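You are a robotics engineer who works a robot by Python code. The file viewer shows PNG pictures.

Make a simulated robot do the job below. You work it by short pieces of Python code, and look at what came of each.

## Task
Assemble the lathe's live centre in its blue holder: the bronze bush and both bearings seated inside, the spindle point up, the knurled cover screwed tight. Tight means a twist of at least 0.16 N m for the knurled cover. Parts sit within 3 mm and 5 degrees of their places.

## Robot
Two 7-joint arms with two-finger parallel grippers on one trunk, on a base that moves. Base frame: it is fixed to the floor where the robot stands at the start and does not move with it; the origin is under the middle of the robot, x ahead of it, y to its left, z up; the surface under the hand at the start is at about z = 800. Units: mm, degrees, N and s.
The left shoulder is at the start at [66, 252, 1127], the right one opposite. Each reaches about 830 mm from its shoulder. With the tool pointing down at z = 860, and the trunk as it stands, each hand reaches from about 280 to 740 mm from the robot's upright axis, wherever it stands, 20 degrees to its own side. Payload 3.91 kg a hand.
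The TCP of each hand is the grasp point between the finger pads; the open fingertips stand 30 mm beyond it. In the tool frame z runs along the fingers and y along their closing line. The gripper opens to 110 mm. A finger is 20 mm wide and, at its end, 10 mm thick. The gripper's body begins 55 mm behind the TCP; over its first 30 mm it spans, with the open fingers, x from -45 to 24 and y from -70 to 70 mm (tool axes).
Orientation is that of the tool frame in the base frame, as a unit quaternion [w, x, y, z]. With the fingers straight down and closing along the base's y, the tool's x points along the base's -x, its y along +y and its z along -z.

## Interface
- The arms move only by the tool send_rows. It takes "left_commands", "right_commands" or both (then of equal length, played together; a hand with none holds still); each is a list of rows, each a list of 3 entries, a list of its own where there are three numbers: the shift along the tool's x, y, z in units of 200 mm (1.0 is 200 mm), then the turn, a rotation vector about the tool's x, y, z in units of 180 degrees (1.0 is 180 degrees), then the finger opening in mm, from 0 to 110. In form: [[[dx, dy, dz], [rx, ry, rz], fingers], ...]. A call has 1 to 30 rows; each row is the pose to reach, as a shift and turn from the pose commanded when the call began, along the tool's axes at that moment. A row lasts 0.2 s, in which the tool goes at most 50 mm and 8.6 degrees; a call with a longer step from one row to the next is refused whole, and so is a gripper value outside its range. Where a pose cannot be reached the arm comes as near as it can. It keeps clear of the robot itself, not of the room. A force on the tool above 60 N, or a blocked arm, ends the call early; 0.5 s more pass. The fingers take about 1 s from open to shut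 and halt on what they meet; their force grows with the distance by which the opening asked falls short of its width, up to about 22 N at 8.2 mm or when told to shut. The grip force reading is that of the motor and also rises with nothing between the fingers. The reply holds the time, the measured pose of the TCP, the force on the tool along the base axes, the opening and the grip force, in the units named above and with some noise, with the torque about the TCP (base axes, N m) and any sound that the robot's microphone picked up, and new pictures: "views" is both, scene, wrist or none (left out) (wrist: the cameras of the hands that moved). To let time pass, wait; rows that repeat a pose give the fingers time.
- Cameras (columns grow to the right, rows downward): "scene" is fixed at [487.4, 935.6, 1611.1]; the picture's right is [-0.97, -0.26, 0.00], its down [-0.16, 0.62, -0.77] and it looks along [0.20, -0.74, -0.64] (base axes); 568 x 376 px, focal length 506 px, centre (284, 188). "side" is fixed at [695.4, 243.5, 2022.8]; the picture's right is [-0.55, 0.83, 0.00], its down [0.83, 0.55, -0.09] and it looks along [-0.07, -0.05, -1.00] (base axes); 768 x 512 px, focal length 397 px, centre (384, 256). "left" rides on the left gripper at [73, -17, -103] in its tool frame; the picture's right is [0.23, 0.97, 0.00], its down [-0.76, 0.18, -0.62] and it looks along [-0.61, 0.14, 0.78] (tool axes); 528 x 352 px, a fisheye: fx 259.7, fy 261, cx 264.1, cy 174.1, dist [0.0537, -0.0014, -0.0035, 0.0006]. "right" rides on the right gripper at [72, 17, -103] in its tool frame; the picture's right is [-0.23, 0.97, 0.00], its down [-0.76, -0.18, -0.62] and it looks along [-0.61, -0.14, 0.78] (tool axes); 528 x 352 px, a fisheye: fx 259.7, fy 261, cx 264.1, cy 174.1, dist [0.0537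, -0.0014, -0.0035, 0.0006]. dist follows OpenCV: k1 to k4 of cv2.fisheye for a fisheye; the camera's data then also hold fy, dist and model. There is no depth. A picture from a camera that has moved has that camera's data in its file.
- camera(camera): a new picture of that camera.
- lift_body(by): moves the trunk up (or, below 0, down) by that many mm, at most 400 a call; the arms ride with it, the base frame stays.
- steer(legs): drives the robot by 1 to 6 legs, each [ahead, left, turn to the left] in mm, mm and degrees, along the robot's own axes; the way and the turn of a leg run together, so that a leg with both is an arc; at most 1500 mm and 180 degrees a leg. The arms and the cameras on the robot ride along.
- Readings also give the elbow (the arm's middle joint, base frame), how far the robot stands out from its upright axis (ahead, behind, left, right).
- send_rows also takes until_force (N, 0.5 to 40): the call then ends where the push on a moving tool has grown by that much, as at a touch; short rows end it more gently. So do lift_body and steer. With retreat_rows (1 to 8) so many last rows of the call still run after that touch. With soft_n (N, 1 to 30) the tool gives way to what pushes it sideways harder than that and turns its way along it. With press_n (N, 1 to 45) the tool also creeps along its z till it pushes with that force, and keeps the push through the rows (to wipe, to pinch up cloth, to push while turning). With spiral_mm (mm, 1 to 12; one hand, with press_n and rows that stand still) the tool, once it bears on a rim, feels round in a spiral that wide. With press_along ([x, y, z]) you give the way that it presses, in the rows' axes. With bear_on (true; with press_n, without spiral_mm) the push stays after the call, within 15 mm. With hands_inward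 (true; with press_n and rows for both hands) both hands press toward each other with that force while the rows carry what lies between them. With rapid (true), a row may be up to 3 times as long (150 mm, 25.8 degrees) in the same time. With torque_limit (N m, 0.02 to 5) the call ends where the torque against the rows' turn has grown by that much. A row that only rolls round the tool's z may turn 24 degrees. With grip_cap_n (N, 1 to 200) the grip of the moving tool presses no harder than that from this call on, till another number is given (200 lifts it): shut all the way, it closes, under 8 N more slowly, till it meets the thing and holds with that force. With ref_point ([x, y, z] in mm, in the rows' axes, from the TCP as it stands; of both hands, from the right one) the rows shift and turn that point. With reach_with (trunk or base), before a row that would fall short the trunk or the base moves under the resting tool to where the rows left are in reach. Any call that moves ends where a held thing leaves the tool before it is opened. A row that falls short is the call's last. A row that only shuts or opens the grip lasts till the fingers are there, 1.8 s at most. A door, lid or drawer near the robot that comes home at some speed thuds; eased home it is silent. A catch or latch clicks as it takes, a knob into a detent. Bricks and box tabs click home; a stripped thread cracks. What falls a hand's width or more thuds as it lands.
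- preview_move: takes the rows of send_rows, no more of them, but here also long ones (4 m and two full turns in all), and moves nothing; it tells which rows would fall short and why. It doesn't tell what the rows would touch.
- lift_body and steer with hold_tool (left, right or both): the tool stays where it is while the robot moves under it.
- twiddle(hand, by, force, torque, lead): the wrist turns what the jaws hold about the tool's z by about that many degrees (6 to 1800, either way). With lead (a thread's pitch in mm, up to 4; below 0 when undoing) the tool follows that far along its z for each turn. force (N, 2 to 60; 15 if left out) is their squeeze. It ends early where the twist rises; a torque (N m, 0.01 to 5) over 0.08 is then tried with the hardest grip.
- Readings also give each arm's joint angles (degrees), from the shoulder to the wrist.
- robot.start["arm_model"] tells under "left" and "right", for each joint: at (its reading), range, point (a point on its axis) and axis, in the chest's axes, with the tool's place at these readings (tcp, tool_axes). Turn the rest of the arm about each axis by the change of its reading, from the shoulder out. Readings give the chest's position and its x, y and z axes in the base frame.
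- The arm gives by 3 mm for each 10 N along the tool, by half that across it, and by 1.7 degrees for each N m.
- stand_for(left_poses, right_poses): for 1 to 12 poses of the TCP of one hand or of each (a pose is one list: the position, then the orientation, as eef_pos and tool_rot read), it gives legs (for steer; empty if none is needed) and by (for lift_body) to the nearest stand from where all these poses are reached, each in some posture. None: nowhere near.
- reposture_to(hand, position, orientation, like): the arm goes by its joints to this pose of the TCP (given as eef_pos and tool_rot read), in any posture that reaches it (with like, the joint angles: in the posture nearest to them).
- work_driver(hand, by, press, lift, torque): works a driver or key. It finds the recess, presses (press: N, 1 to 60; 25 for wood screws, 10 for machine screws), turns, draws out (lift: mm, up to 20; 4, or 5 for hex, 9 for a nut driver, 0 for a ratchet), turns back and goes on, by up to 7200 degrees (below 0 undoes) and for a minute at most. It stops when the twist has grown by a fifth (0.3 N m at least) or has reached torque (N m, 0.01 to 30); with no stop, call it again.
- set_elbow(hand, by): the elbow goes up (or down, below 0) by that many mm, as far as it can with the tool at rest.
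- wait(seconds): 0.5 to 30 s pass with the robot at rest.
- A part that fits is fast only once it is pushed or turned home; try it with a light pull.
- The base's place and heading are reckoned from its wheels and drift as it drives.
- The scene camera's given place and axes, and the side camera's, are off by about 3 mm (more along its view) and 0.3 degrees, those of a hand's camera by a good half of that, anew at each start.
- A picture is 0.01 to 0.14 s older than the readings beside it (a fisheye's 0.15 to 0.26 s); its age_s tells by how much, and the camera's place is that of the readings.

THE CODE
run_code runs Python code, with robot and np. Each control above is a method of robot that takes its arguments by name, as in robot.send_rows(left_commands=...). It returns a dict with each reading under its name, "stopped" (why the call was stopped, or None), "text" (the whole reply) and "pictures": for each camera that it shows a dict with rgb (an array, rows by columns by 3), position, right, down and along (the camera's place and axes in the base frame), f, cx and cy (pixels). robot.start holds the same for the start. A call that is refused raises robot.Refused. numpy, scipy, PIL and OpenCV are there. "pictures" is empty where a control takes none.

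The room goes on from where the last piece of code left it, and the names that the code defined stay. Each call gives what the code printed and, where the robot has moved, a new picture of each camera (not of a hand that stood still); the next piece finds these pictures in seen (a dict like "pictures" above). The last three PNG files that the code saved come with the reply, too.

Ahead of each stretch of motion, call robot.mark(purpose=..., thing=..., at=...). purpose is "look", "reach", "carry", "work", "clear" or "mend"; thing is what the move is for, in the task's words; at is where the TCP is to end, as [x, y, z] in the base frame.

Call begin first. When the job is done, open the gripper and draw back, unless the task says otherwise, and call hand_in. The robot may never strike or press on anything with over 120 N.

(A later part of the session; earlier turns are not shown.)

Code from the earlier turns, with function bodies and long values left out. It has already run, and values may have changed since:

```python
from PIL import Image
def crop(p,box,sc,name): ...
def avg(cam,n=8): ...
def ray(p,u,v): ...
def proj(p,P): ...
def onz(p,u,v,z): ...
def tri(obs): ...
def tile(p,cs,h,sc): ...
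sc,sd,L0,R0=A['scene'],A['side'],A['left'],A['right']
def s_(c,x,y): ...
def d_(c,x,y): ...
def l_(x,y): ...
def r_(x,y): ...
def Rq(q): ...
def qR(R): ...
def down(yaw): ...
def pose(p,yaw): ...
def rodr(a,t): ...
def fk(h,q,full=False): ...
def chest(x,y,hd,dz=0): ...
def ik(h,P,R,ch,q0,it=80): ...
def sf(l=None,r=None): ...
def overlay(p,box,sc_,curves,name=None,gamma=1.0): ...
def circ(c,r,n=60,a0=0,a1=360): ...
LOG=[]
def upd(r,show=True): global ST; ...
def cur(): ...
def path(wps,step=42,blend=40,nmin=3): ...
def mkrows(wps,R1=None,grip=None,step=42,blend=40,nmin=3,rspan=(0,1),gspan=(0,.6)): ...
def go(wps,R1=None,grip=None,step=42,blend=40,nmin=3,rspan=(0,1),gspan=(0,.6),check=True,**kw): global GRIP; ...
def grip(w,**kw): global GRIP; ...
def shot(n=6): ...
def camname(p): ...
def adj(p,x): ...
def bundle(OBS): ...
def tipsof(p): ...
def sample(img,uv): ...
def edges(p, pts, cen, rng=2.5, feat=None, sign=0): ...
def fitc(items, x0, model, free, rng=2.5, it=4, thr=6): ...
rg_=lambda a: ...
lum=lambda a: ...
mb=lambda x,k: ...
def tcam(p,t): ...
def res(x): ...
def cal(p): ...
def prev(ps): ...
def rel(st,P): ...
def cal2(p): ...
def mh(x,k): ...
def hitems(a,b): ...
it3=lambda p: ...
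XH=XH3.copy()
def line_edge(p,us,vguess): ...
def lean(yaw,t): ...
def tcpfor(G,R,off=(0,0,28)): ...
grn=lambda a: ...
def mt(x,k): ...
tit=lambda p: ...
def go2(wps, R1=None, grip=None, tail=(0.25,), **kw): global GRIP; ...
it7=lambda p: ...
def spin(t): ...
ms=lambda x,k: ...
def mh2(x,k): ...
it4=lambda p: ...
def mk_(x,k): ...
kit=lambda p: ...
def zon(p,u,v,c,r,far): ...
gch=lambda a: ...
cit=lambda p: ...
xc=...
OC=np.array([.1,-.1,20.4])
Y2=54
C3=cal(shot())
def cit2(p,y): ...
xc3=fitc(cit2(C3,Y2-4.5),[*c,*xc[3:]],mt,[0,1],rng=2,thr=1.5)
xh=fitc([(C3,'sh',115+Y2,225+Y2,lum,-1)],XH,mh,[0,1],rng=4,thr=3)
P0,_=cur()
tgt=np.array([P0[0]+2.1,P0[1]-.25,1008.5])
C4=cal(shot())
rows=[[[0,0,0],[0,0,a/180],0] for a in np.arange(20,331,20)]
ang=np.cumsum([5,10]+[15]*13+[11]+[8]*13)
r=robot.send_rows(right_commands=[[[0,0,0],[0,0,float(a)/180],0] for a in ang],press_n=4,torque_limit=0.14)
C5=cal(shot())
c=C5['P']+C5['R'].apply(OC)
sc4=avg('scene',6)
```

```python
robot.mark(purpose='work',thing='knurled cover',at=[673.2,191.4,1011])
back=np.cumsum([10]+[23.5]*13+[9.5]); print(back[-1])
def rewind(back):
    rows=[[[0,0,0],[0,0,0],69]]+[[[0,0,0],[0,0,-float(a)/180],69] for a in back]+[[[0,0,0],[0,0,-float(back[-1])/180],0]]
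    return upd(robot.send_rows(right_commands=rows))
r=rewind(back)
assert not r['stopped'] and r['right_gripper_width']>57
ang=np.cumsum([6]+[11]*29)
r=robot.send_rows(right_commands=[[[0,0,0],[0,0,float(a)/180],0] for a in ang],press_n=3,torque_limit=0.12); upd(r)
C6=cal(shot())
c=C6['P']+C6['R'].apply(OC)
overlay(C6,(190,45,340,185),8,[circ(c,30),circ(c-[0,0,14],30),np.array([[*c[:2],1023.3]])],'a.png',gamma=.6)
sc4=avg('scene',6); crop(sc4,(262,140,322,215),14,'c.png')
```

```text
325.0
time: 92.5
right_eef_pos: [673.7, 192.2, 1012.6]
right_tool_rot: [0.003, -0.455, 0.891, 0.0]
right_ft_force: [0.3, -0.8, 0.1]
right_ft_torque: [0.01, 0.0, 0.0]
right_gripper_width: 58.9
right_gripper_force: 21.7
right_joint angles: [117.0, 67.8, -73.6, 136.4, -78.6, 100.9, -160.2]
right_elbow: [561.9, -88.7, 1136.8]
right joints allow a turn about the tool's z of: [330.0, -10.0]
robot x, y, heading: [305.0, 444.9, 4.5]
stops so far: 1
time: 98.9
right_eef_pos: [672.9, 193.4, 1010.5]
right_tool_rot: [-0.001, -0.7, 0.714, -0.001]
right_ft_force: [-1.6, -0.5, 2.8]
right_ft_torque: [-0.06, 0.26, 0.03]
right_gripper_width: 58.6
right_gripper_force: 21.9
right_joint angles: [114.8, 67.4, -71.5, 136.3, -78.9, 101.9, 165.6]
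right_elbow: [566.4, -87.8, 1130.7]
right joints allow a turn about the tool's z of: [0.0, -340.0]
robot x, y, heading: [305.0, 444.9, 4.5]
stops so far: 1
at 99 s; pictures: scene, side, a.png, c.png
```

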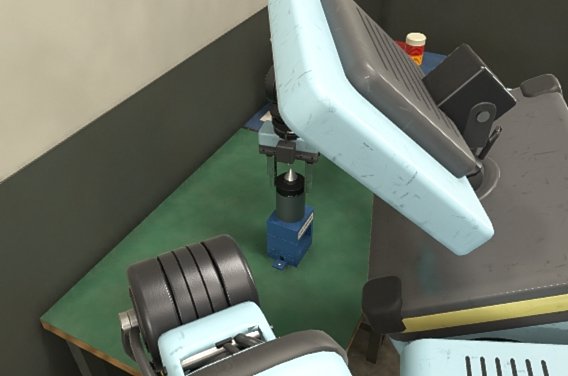

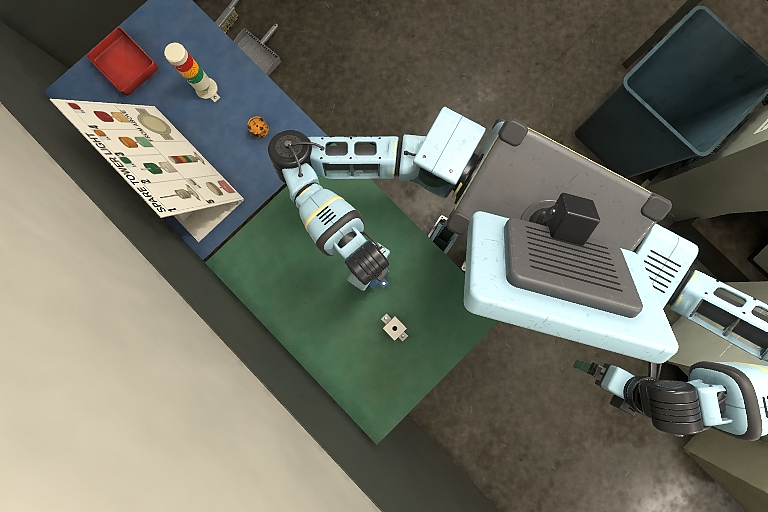

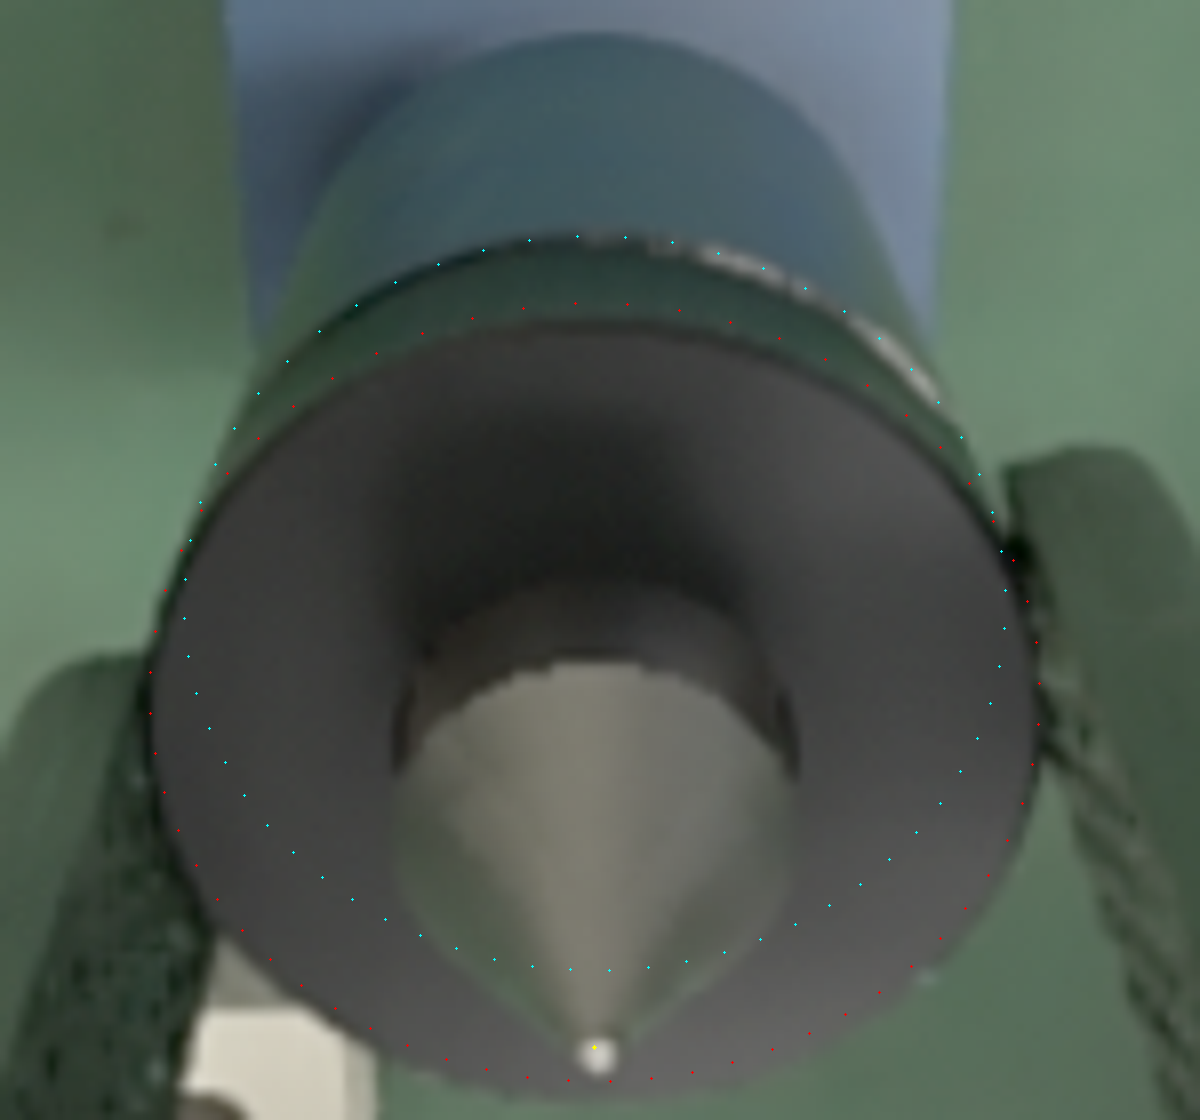

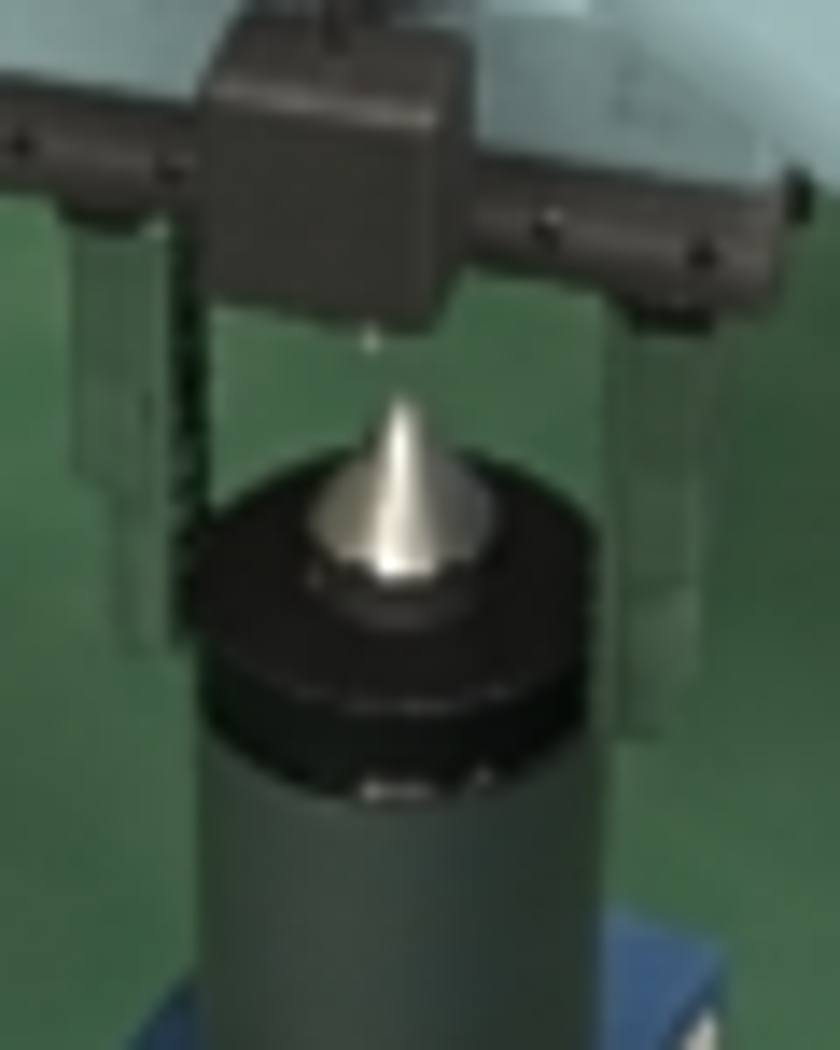

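```python
robot.mark(purpose='work',thing='knurled cover',at=[673.2,192,1010.5])
sh=[0,0,-1/200]
rows=[[sh,[0,0,0],69]]+[[sh,[0,0,-float(a)/180],69] for a in np.cumsum([2,14]+[23.5]*12+[12])]; rows.append([sh,rows[-1][1],0])
r=upd(robot.send_rows(right_commands=[[[0,0,0],[0,0,0],69]]+rows[1:]))
assert not r['stopped'] and r['right_gripper_width']>57
ang=np.cumsum([4]+[7]*29)
r=robot.send_rows(right_commands=[[[0,0,0],[0,0,float(a)/180],0] for a in ang],press_n=2,torque_limit=0.12); upd(r)
C7=cal(shot())
c=C7['P']+C7['R'].apply(OC)
overlay(C7,(190,45,340,185),8,[circ(c,30),circ(c-[0,0,14],30),np.array([[*c[:2],1023.3]])],'a.png',gamma=.6)
sc4=avg('scene',6); crop(sc4,(262,140,322,215),14,'c.png')
```

```text
time: 103.7
right_eef_pos: [673.9, 192.0, 1012.0]
right_tool_rot: [0.004, -0.336, 0.942, 0.0]
right_ft_force: [1.6, -2.4, 0.5]
right_ft_torque: [0.0, 0.01, 0.01]
right_gripper_width: 59.8
right_gripper_force: 21.7
right_joint angles: [104.0, 65.4, -58.7, 136.4, -80.3, 106.9, -144.0]
right_elbow: [570.6, -83.8, 1104.3]
right joints allow a turn about the tool's z of: [310.0, -30.0]
robot x, y, heading: [305.0, 444.8, 4.5]
stops so far: 1
time: 110.0
right_eef_pos: [672.2, 192.0, 1010.1]
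right_tool_rot: [0.004, 0.994, 0.108, 0.001]
right_ft_force: [-4.3, -3.9, -0.1]
right_ft_torque: [0.01, 0.16, -0.01]
right_gripper_width: 59.7
right_gripper_force: 21.9
right_joint angles: [104.8, 65.5, -59.9, 136.5, -80.2, 106.9, 63.0]
right_elbow: [569.4, -83.5, 1106.4]
right joints allow a turn about the tool's z of: [110.0, -230.0]
robot x, y, heading: [305.0, 444.9, 4.5]
stops so far: 1
at 110 s; pictures: scene, right, side, a.png, c.png
```

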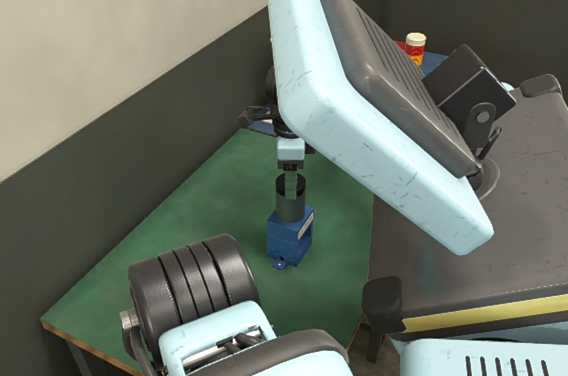

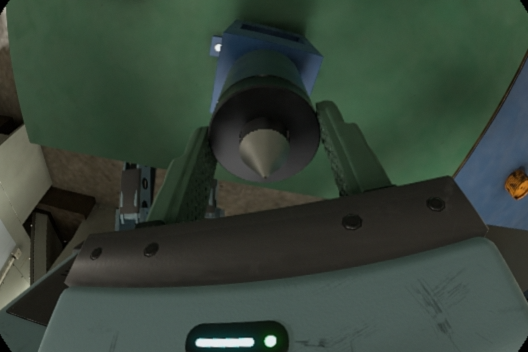

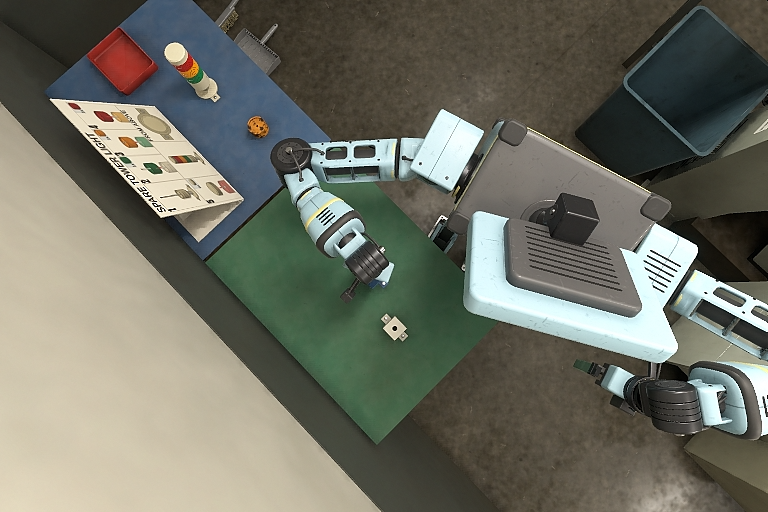

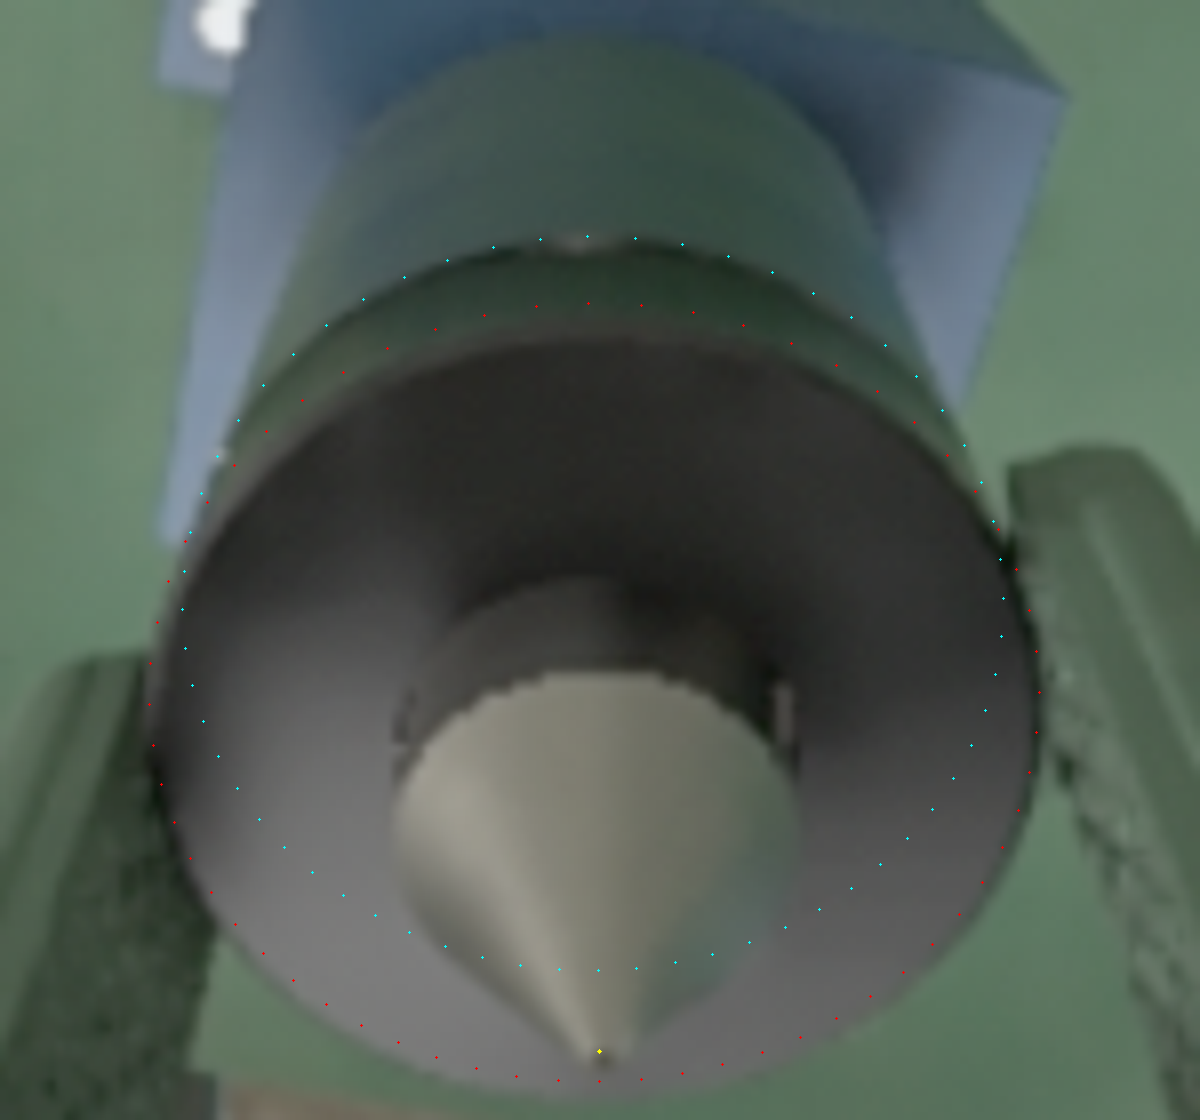

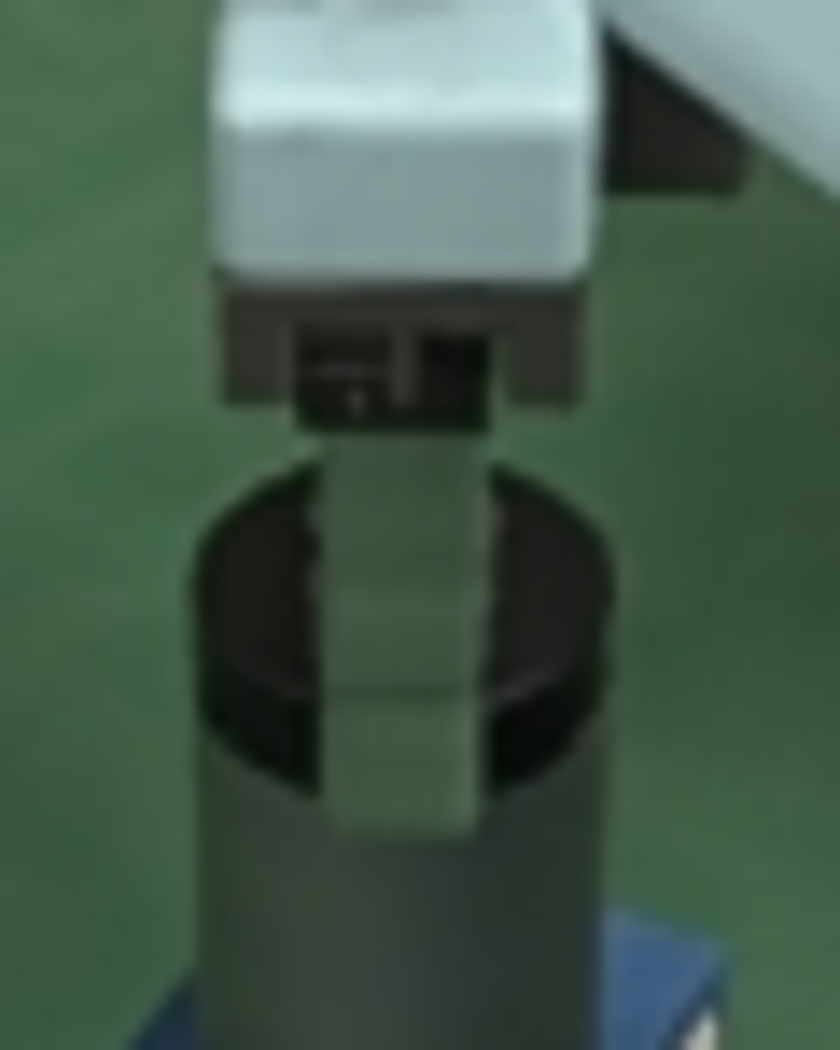

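```python
robot.mark(purpose='work',thing='knurled cover',at=[672.2,192,1009.7])
ang=np.cumsum([4]+[7]*14)
_,Rc=cur(); d=Rc.inv().apply([-.5,-.5,0])/200
r=robot.send_rows(right_commands=[[(d*min(1,a/20)).tolist(),[0,0,float(a)/180],0] for a in ang],press_n=2,torque_limit=0.12); upd(r)
C8=cal(shot())
c=C8['P']+C8['R'].apply(OC)
overlay(C8,(190,45,340,185),8,[circ(c,30),circ(c-[0,0,14],30),np.array([[*c[:2],1023.3]])],'a.png',gamma=.6)
sc4=avg('scene',6); crop(sc4,(262,140,322,215),14,'c.png')
```

```text
time: 113.5
right_eef_pos: [673.4, 192.5, 1009.6]
right_tool_rot: [-0.001, -0.705, 0.71, -0.001]
right_ft_force: [-0.2, -0.1, 2.6]
right_ft_torque: [0.0, 0.07, 0.04]
right_gripper_width: 59.6
right_gripper_force: 21.5
right_joint angles: [105.4, 65.8, -60.8, 136.4, -80.1, 106.2, 165.6]
right_elbow: [568.8, -86.1, 1109.4]
right joints allow a turn about the tool's z of: [0.0, -330.0]
robot x, y, heading: [305.0, 444.9, 4.5]
stops so far: 1
at 114 s; pictures: scene, right, side, a.png, c.png
```

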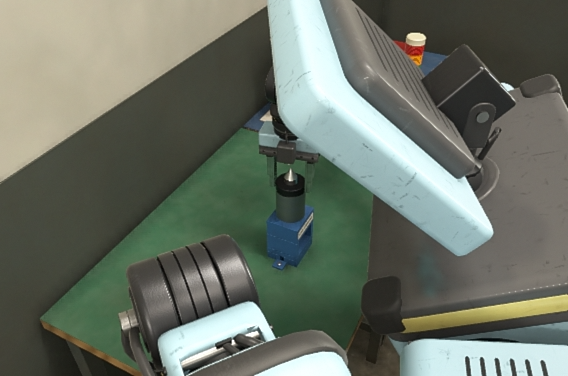

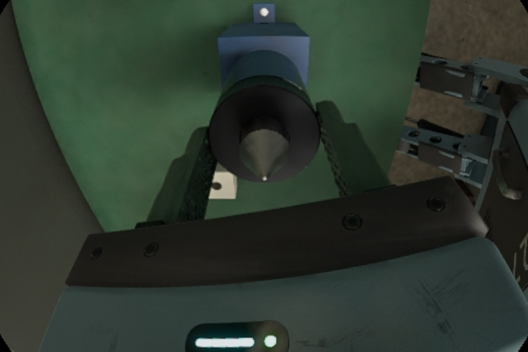

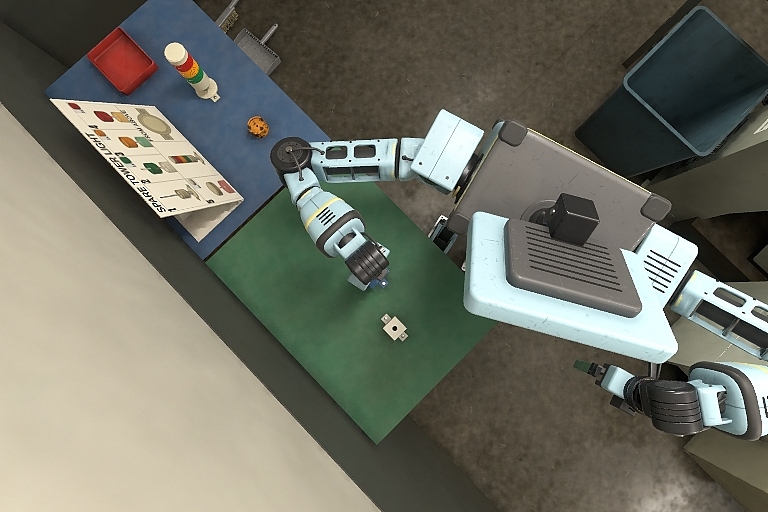

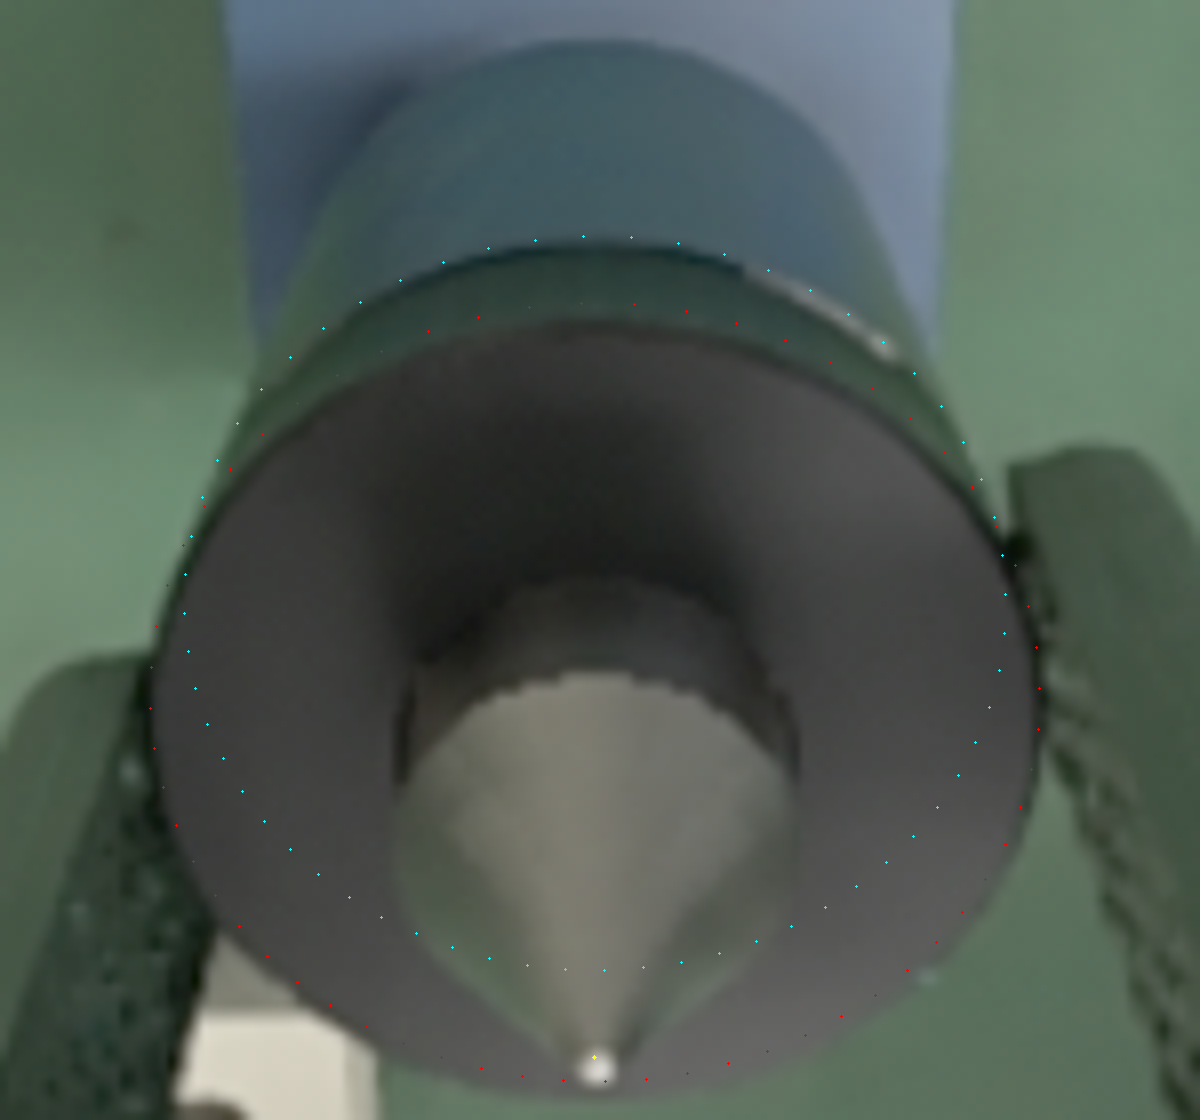

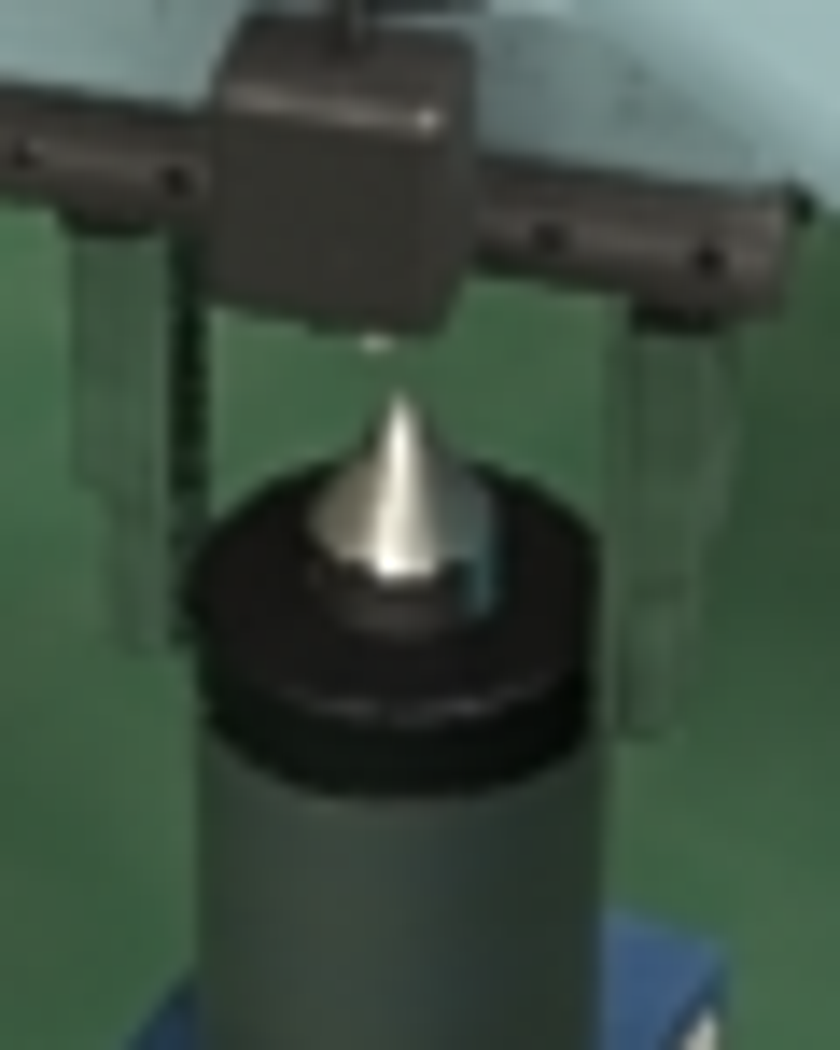

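```python
robot.mark(purpose='work',thing='knurled cover',at=[673.4,192.3,1009.5])
sh=[0,0,-.8/200]
bk=np.cumsum([4,14]+[23]*8+[12])
rows=[[[0,0,0],[0,0,0],69]]+[[sh,[0,0,-float(a)/180],69] for a in bk]; rows.append([sh,rows[-1][1],0])
r=upd(robot.send_rows(right_commands=rows))
assert not r['stopped'] and r['right_gripper_width']>57
ang=np.cumsum([4]+[6.5]*29)
r=robot.send_rows(right_commands=[[[0,0,0],[0,0,float(a)/180],0] for a in ang],press_n=2,torque_limit=0.14); upd(r)
C9=cal(shot())
c=C9['P']+C9['R'].apply(OC)
overlay(C9,(190,45,340,185),8,[circ(c,30),circ(c-[0,0,14],30),np.array([[*c[:2],1023.3]])],'a.png',gamma=.6)
sc4=avg('scene',6); crop(sc4,(262,140,322,215),14,'c.png')
```

```text
time: 117.5
right_eef_pos: [672.9, 192.3, 1009.5]
right_tool_rot: [0.004, 0.47, 0.883, 0.001]
right_ft_force: [0.5, -0.4, 0.7]
right_ft_torque: [0.0, -0.01, -0.04]
right_gripper_width: 59.3
right_gripper_force: 22.1
right_joint angles: [100.6, 64.9, -55.5, 136.8, -81.1, 108.3, -48.4]
right_elbow: [568.1, -83.7, 1097.8]
right joints allow a turn about the tool's z of: [220.0, -120.0]
robot x, y, heading: [305.0, 444.9, 4.5]
stops so far: 1
time: 121.8
right_eef_pos: [673.2, 191.5, 1009.4]
right_tool_rot: [0.003, 0.993, 0.117, 0.0]
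right_ft_force: [0.2, 0.6, 0.4]
right_ft_torque: [0.01, 0.0, -0.16]
right_gripper_width: 59.3
right_gripper_force: 21.5
right_joint angles: [101.3, 64.8, -56.4, 136.4, -81.0, 108.2, 61.8]
right_elbow: [569.2, -83.6, 1100.3]
right joints allow a turn about the tool's z of: [110.0, -230.0]
robot x, y, heading: [305.0, 444.9, 4.5]
stops so far: 1
stopped in row 19 (right hand): the torque grew by the amount asked; the commanded pose is now the measured one
at 122 s; pictures: scene, right, side, a.png, c.png
```

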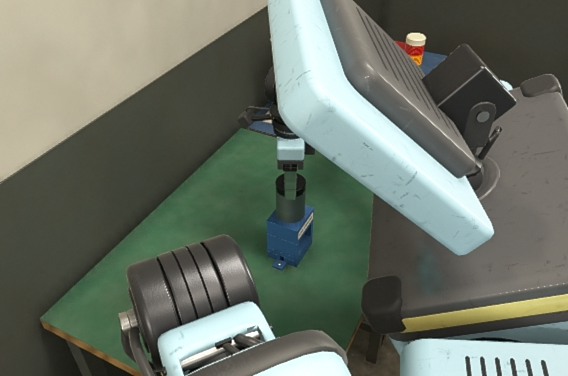

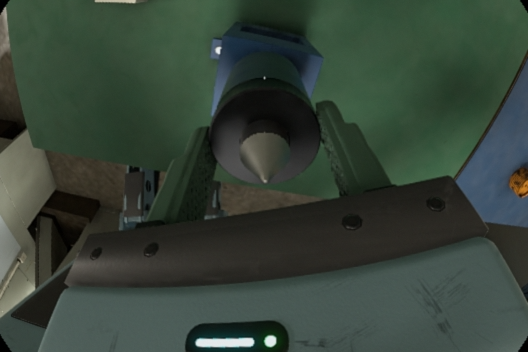

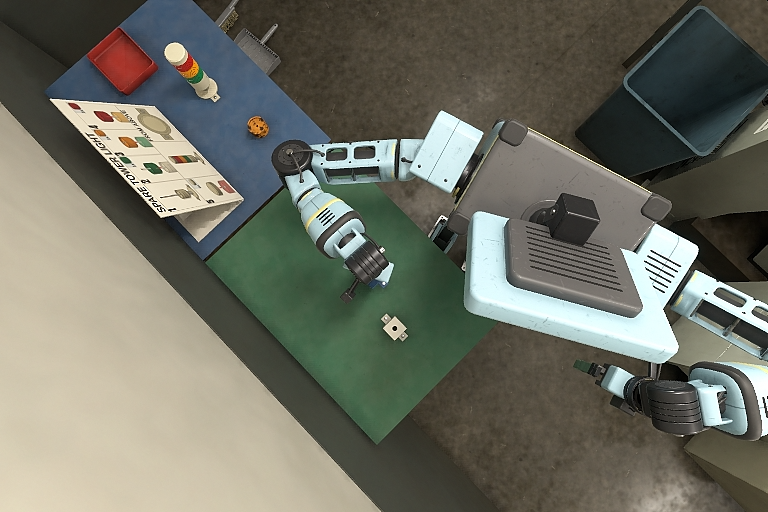

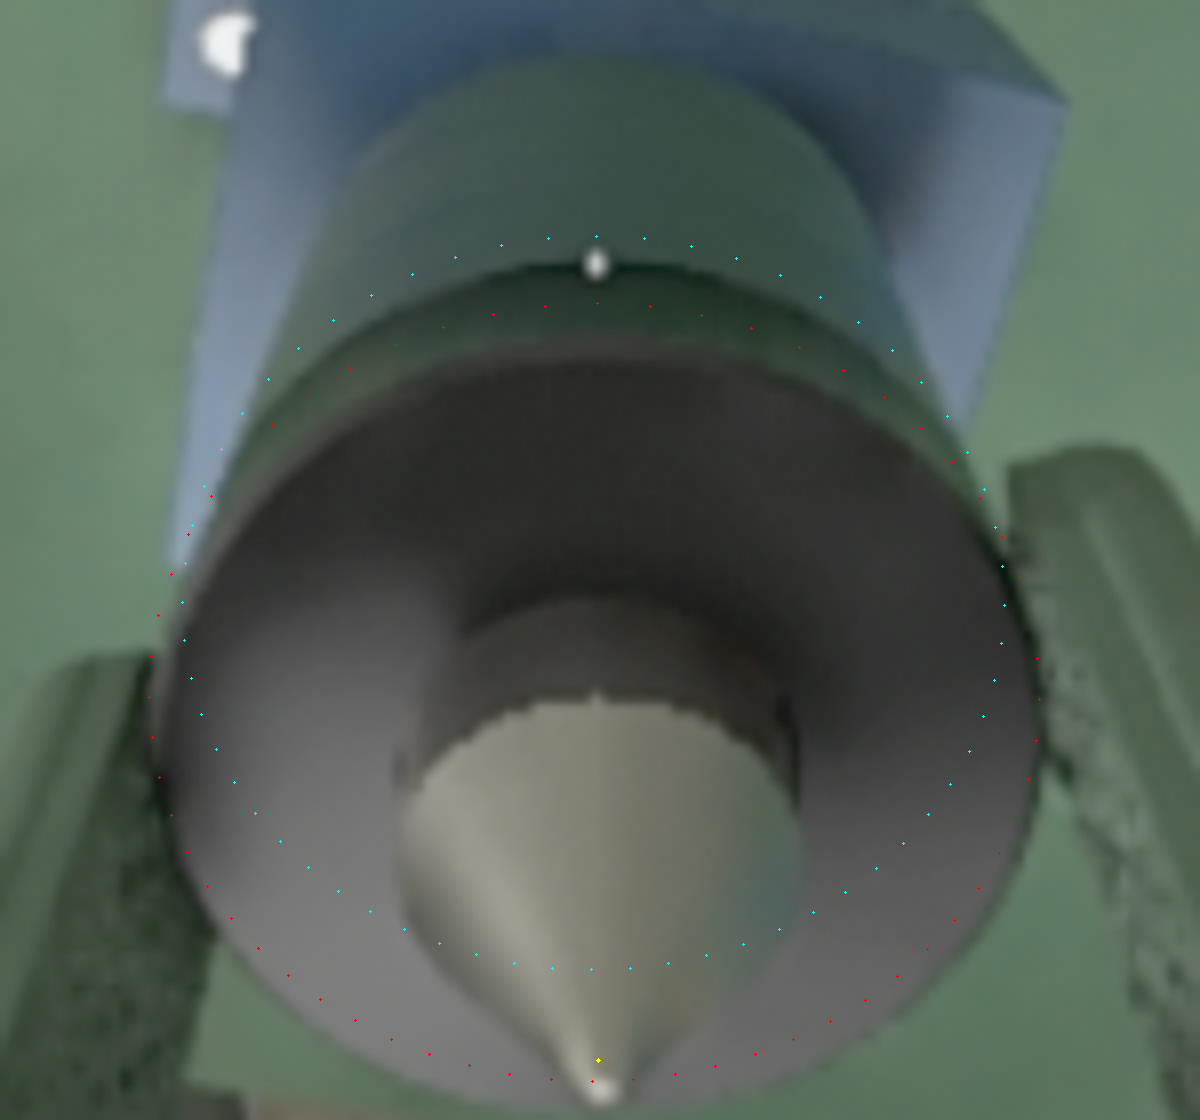

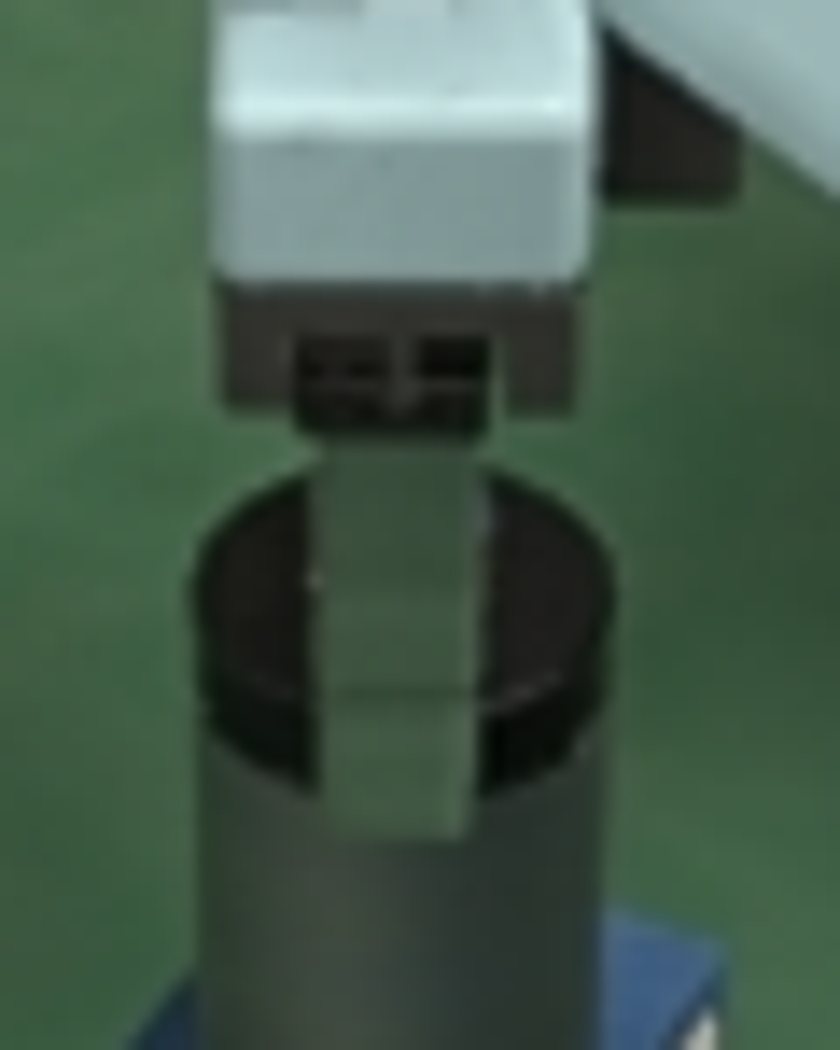

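```python
robot.mark(purpose='work',thing='knurled cover',at=[673.2,191.5,1009.4])
tot=0; stp=1.2
for i in range(8):
    r=robot.send_rows(right_commands=[[[0,0,0],[0,0,stp*f/180],0] for f in (1/3,2/3,1)],torque_limit=0.55 if i==0 else 0.3); upd(r,False); tot+=stp
    print(round(tot,1),r['right_ft_torque'],r['right_ft_force'],r['right_joint angles'][6],r['stopped'],[l for l in r['text'].split('\n') if 'sound' in l or 'heard' in l])
    if r['stopped'] or r['right_ft_torque'][2]>=0.27: break
    stp=1.5
```

```text
1.2 [-0.02, -0.03, 0.19] [3.0, -3.0, 0.0] 62.0 None []
2.7 [0.01, 0.02, 0.18] [1.5, -3.5, 0.1] 63.5 None []
4.2 [0.01, -0.04, 0.2] [3.2, -2.0, 0.5] 65.3 None []
5.7 [0.03, -0.03, 0.24] [0.8, -3.3, 1.0] 66.3 None []
7.2 [0.04, -0.02, 0.26] [1.6, -3.8, 1.7] 67.8 None []
8.7 [-0.02, 0.03, 0.26] [1.3, -1.9, 0.5] 69.3 None []
10.2 [0.04, -0.01, 0.28] [1.0, -3.3, 0.5] 70.9 None []
at 127 s; pictures: scene, right, side
```

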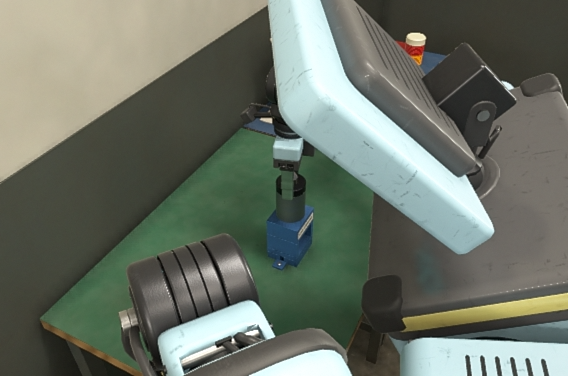

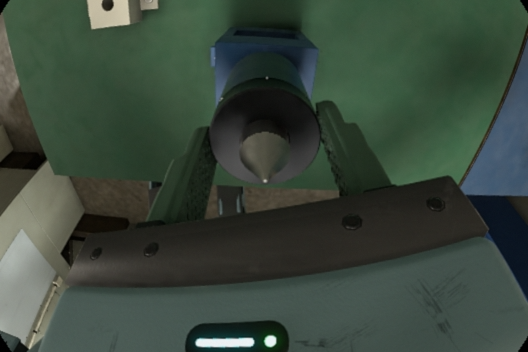

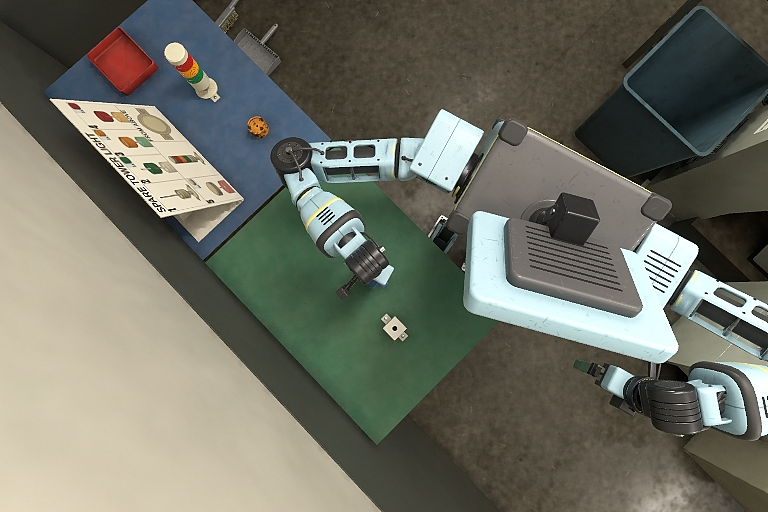

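```python
P0,_=cur(); tgt=np.array([790,120,1095.])
robot.mark(purpose='clear',thing='knurled cover',at=tgt.tolist())
GRIP=95
rows=[[[0,0,0],[0,0,0],95]]+mkrows([P0+[8,0,62],tgt],None,95,step=30,blend=20)
t=robot.preview_move(right_commands=rows)['text']; print(t)
if 'every row' in t:
    upd(robot.send_rows(right_commands=rows))
    sc5=avg('scene',6); sd5=avg('side',6); F=cal(shot())
    Image.fromarray(np.hstack([np.array(Image.fromarray(p['rgb']).crop((255,155,325,275)).resize((630,1080),Image.BICUBIC)) for p in (sc,sc5)])).save('a.png')
    Image.fromarray(np.hstack([p['rgb'][0:460,30:520] for p in (sd,sd5)])).resize((1568,736),Image.BICUBIC).save('b.png')
print([l for r_ in LOG for l in r_['text'].split('\n') if any(w in l for w in ('sound','thud','crack','click','heard'))])
```

```text
every row is in reach
time: 130.4
right_eef_pos: [790.9, 121.1, 1093.0]
right_tool_rot: [0.002, 0.999, 0.034, 0.001]
right_ft_force: [-0.8, -0.4, 1.3]
right_ft_torque: [0.0, 0.01, 0.05]
right_gripper_width: 95.7
right_gripper_force: 0.0
right_joint angles: [130.6, 63.4, -79.6, 104.8, -78.2, 109.9, 44.5]
right_elbow: [579.6, -72.3, 1173.9]
right joints allow a turn about the tool's z of: [130.0, -210.0]
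robot x, y, heading: [305.0, 444.9, 4.5]
stops so far: 1
[]
at 130 s; pictures: scene, right, side, a.png, b.png
```

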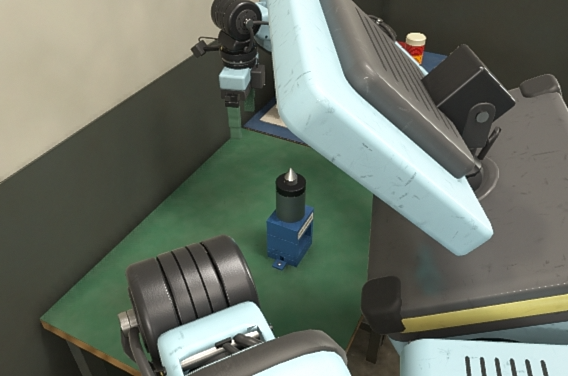

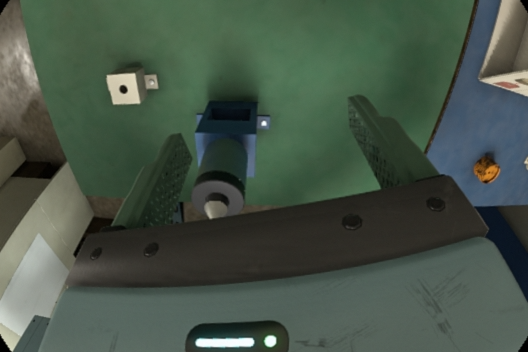

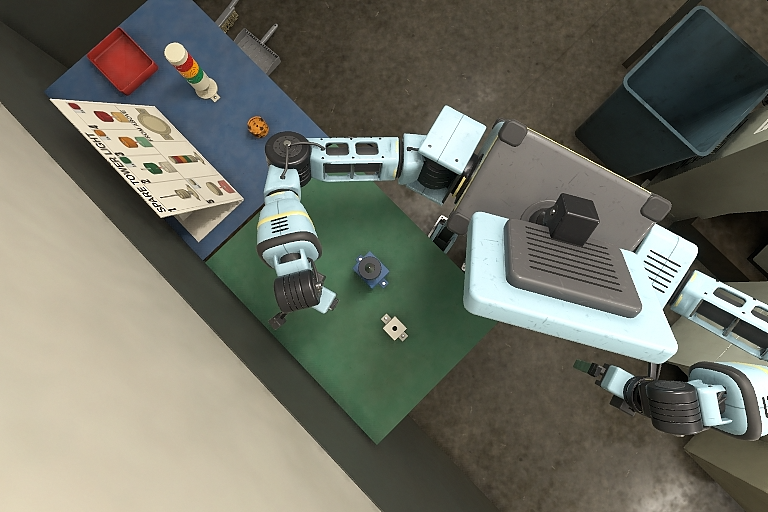

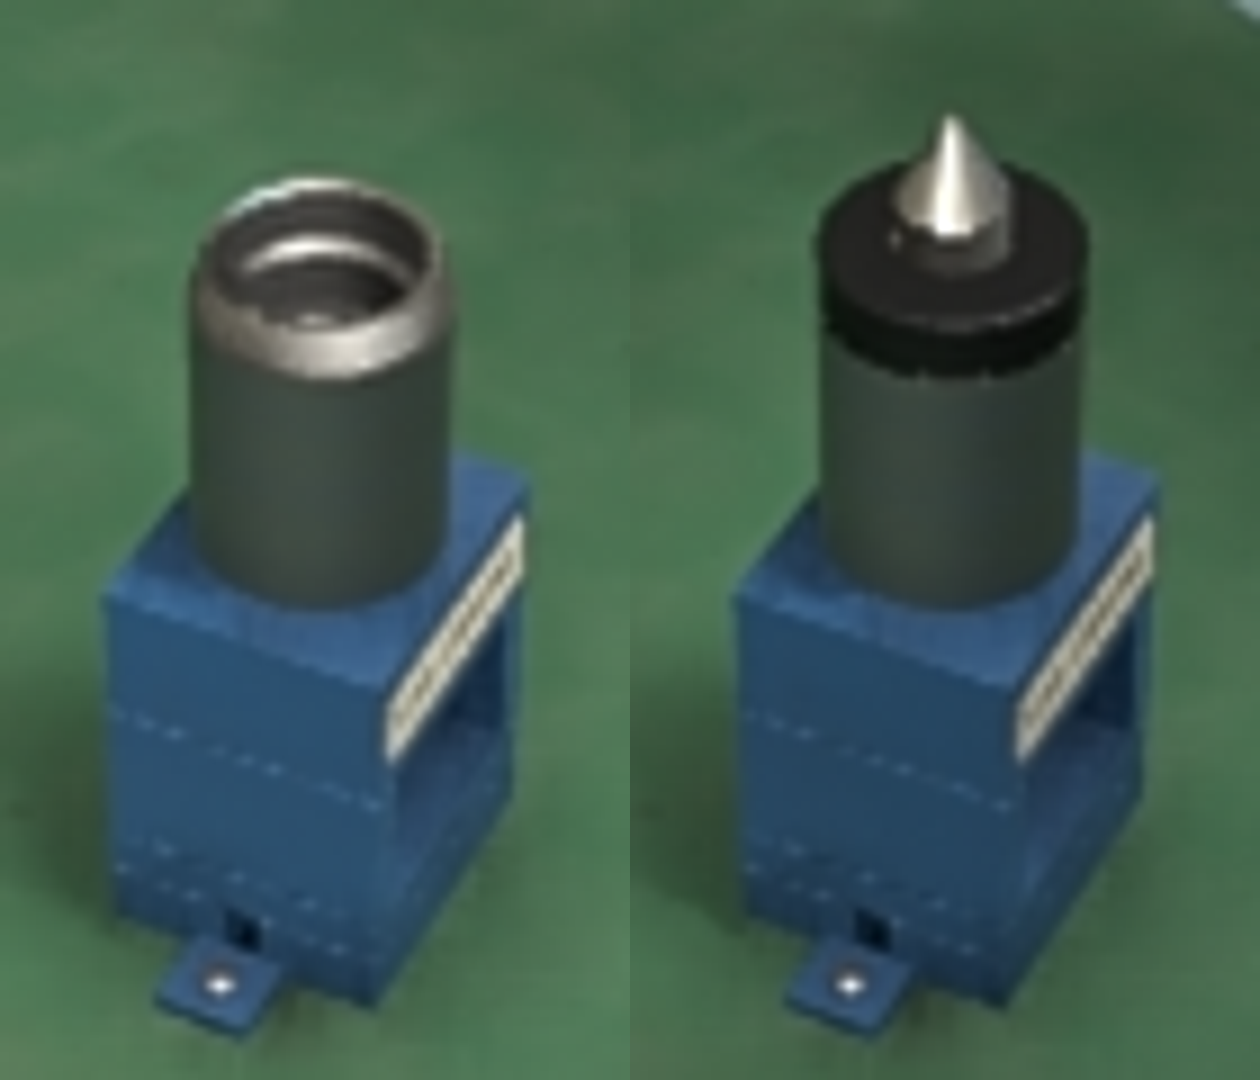

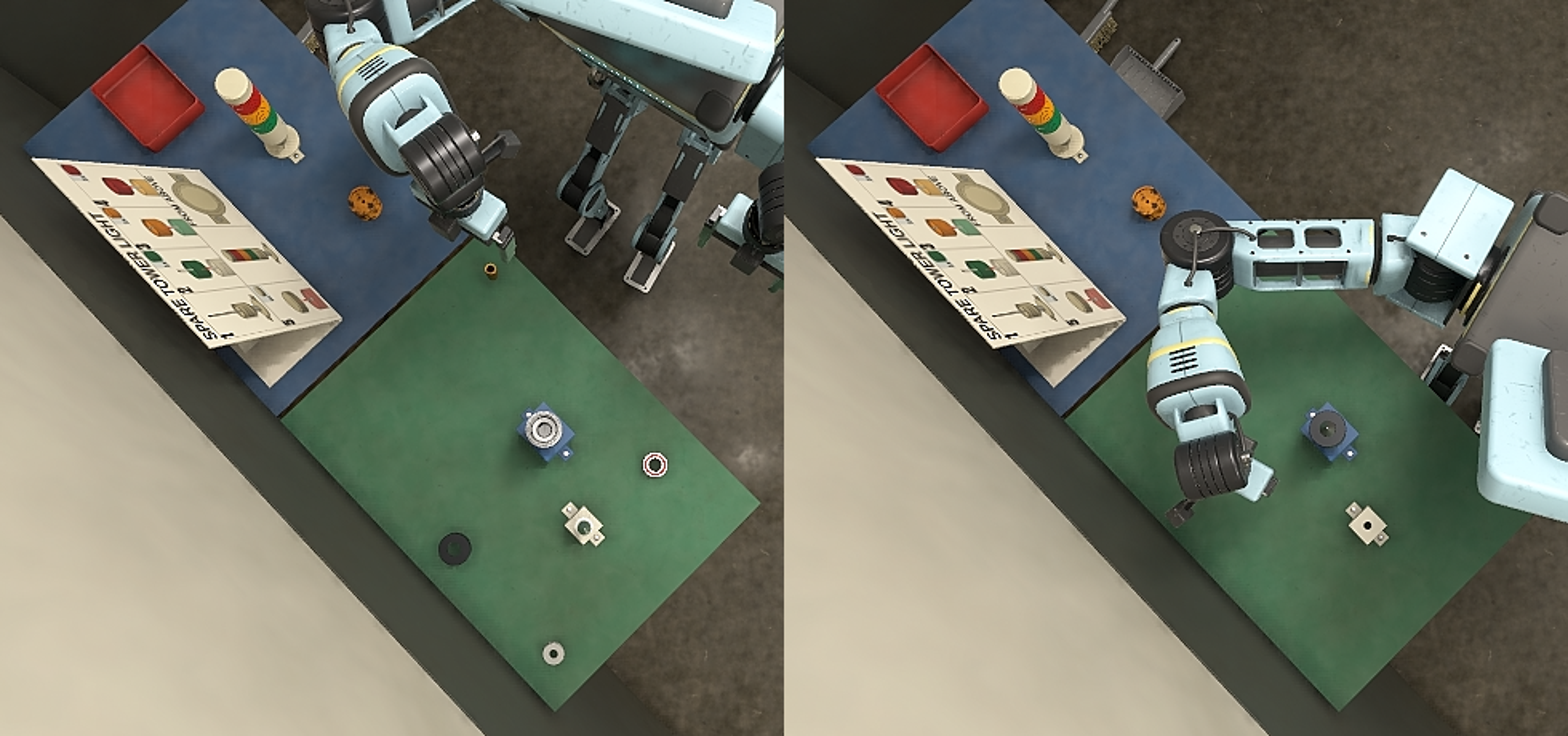

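Request:
hand_in()

```text
Handed in.
```

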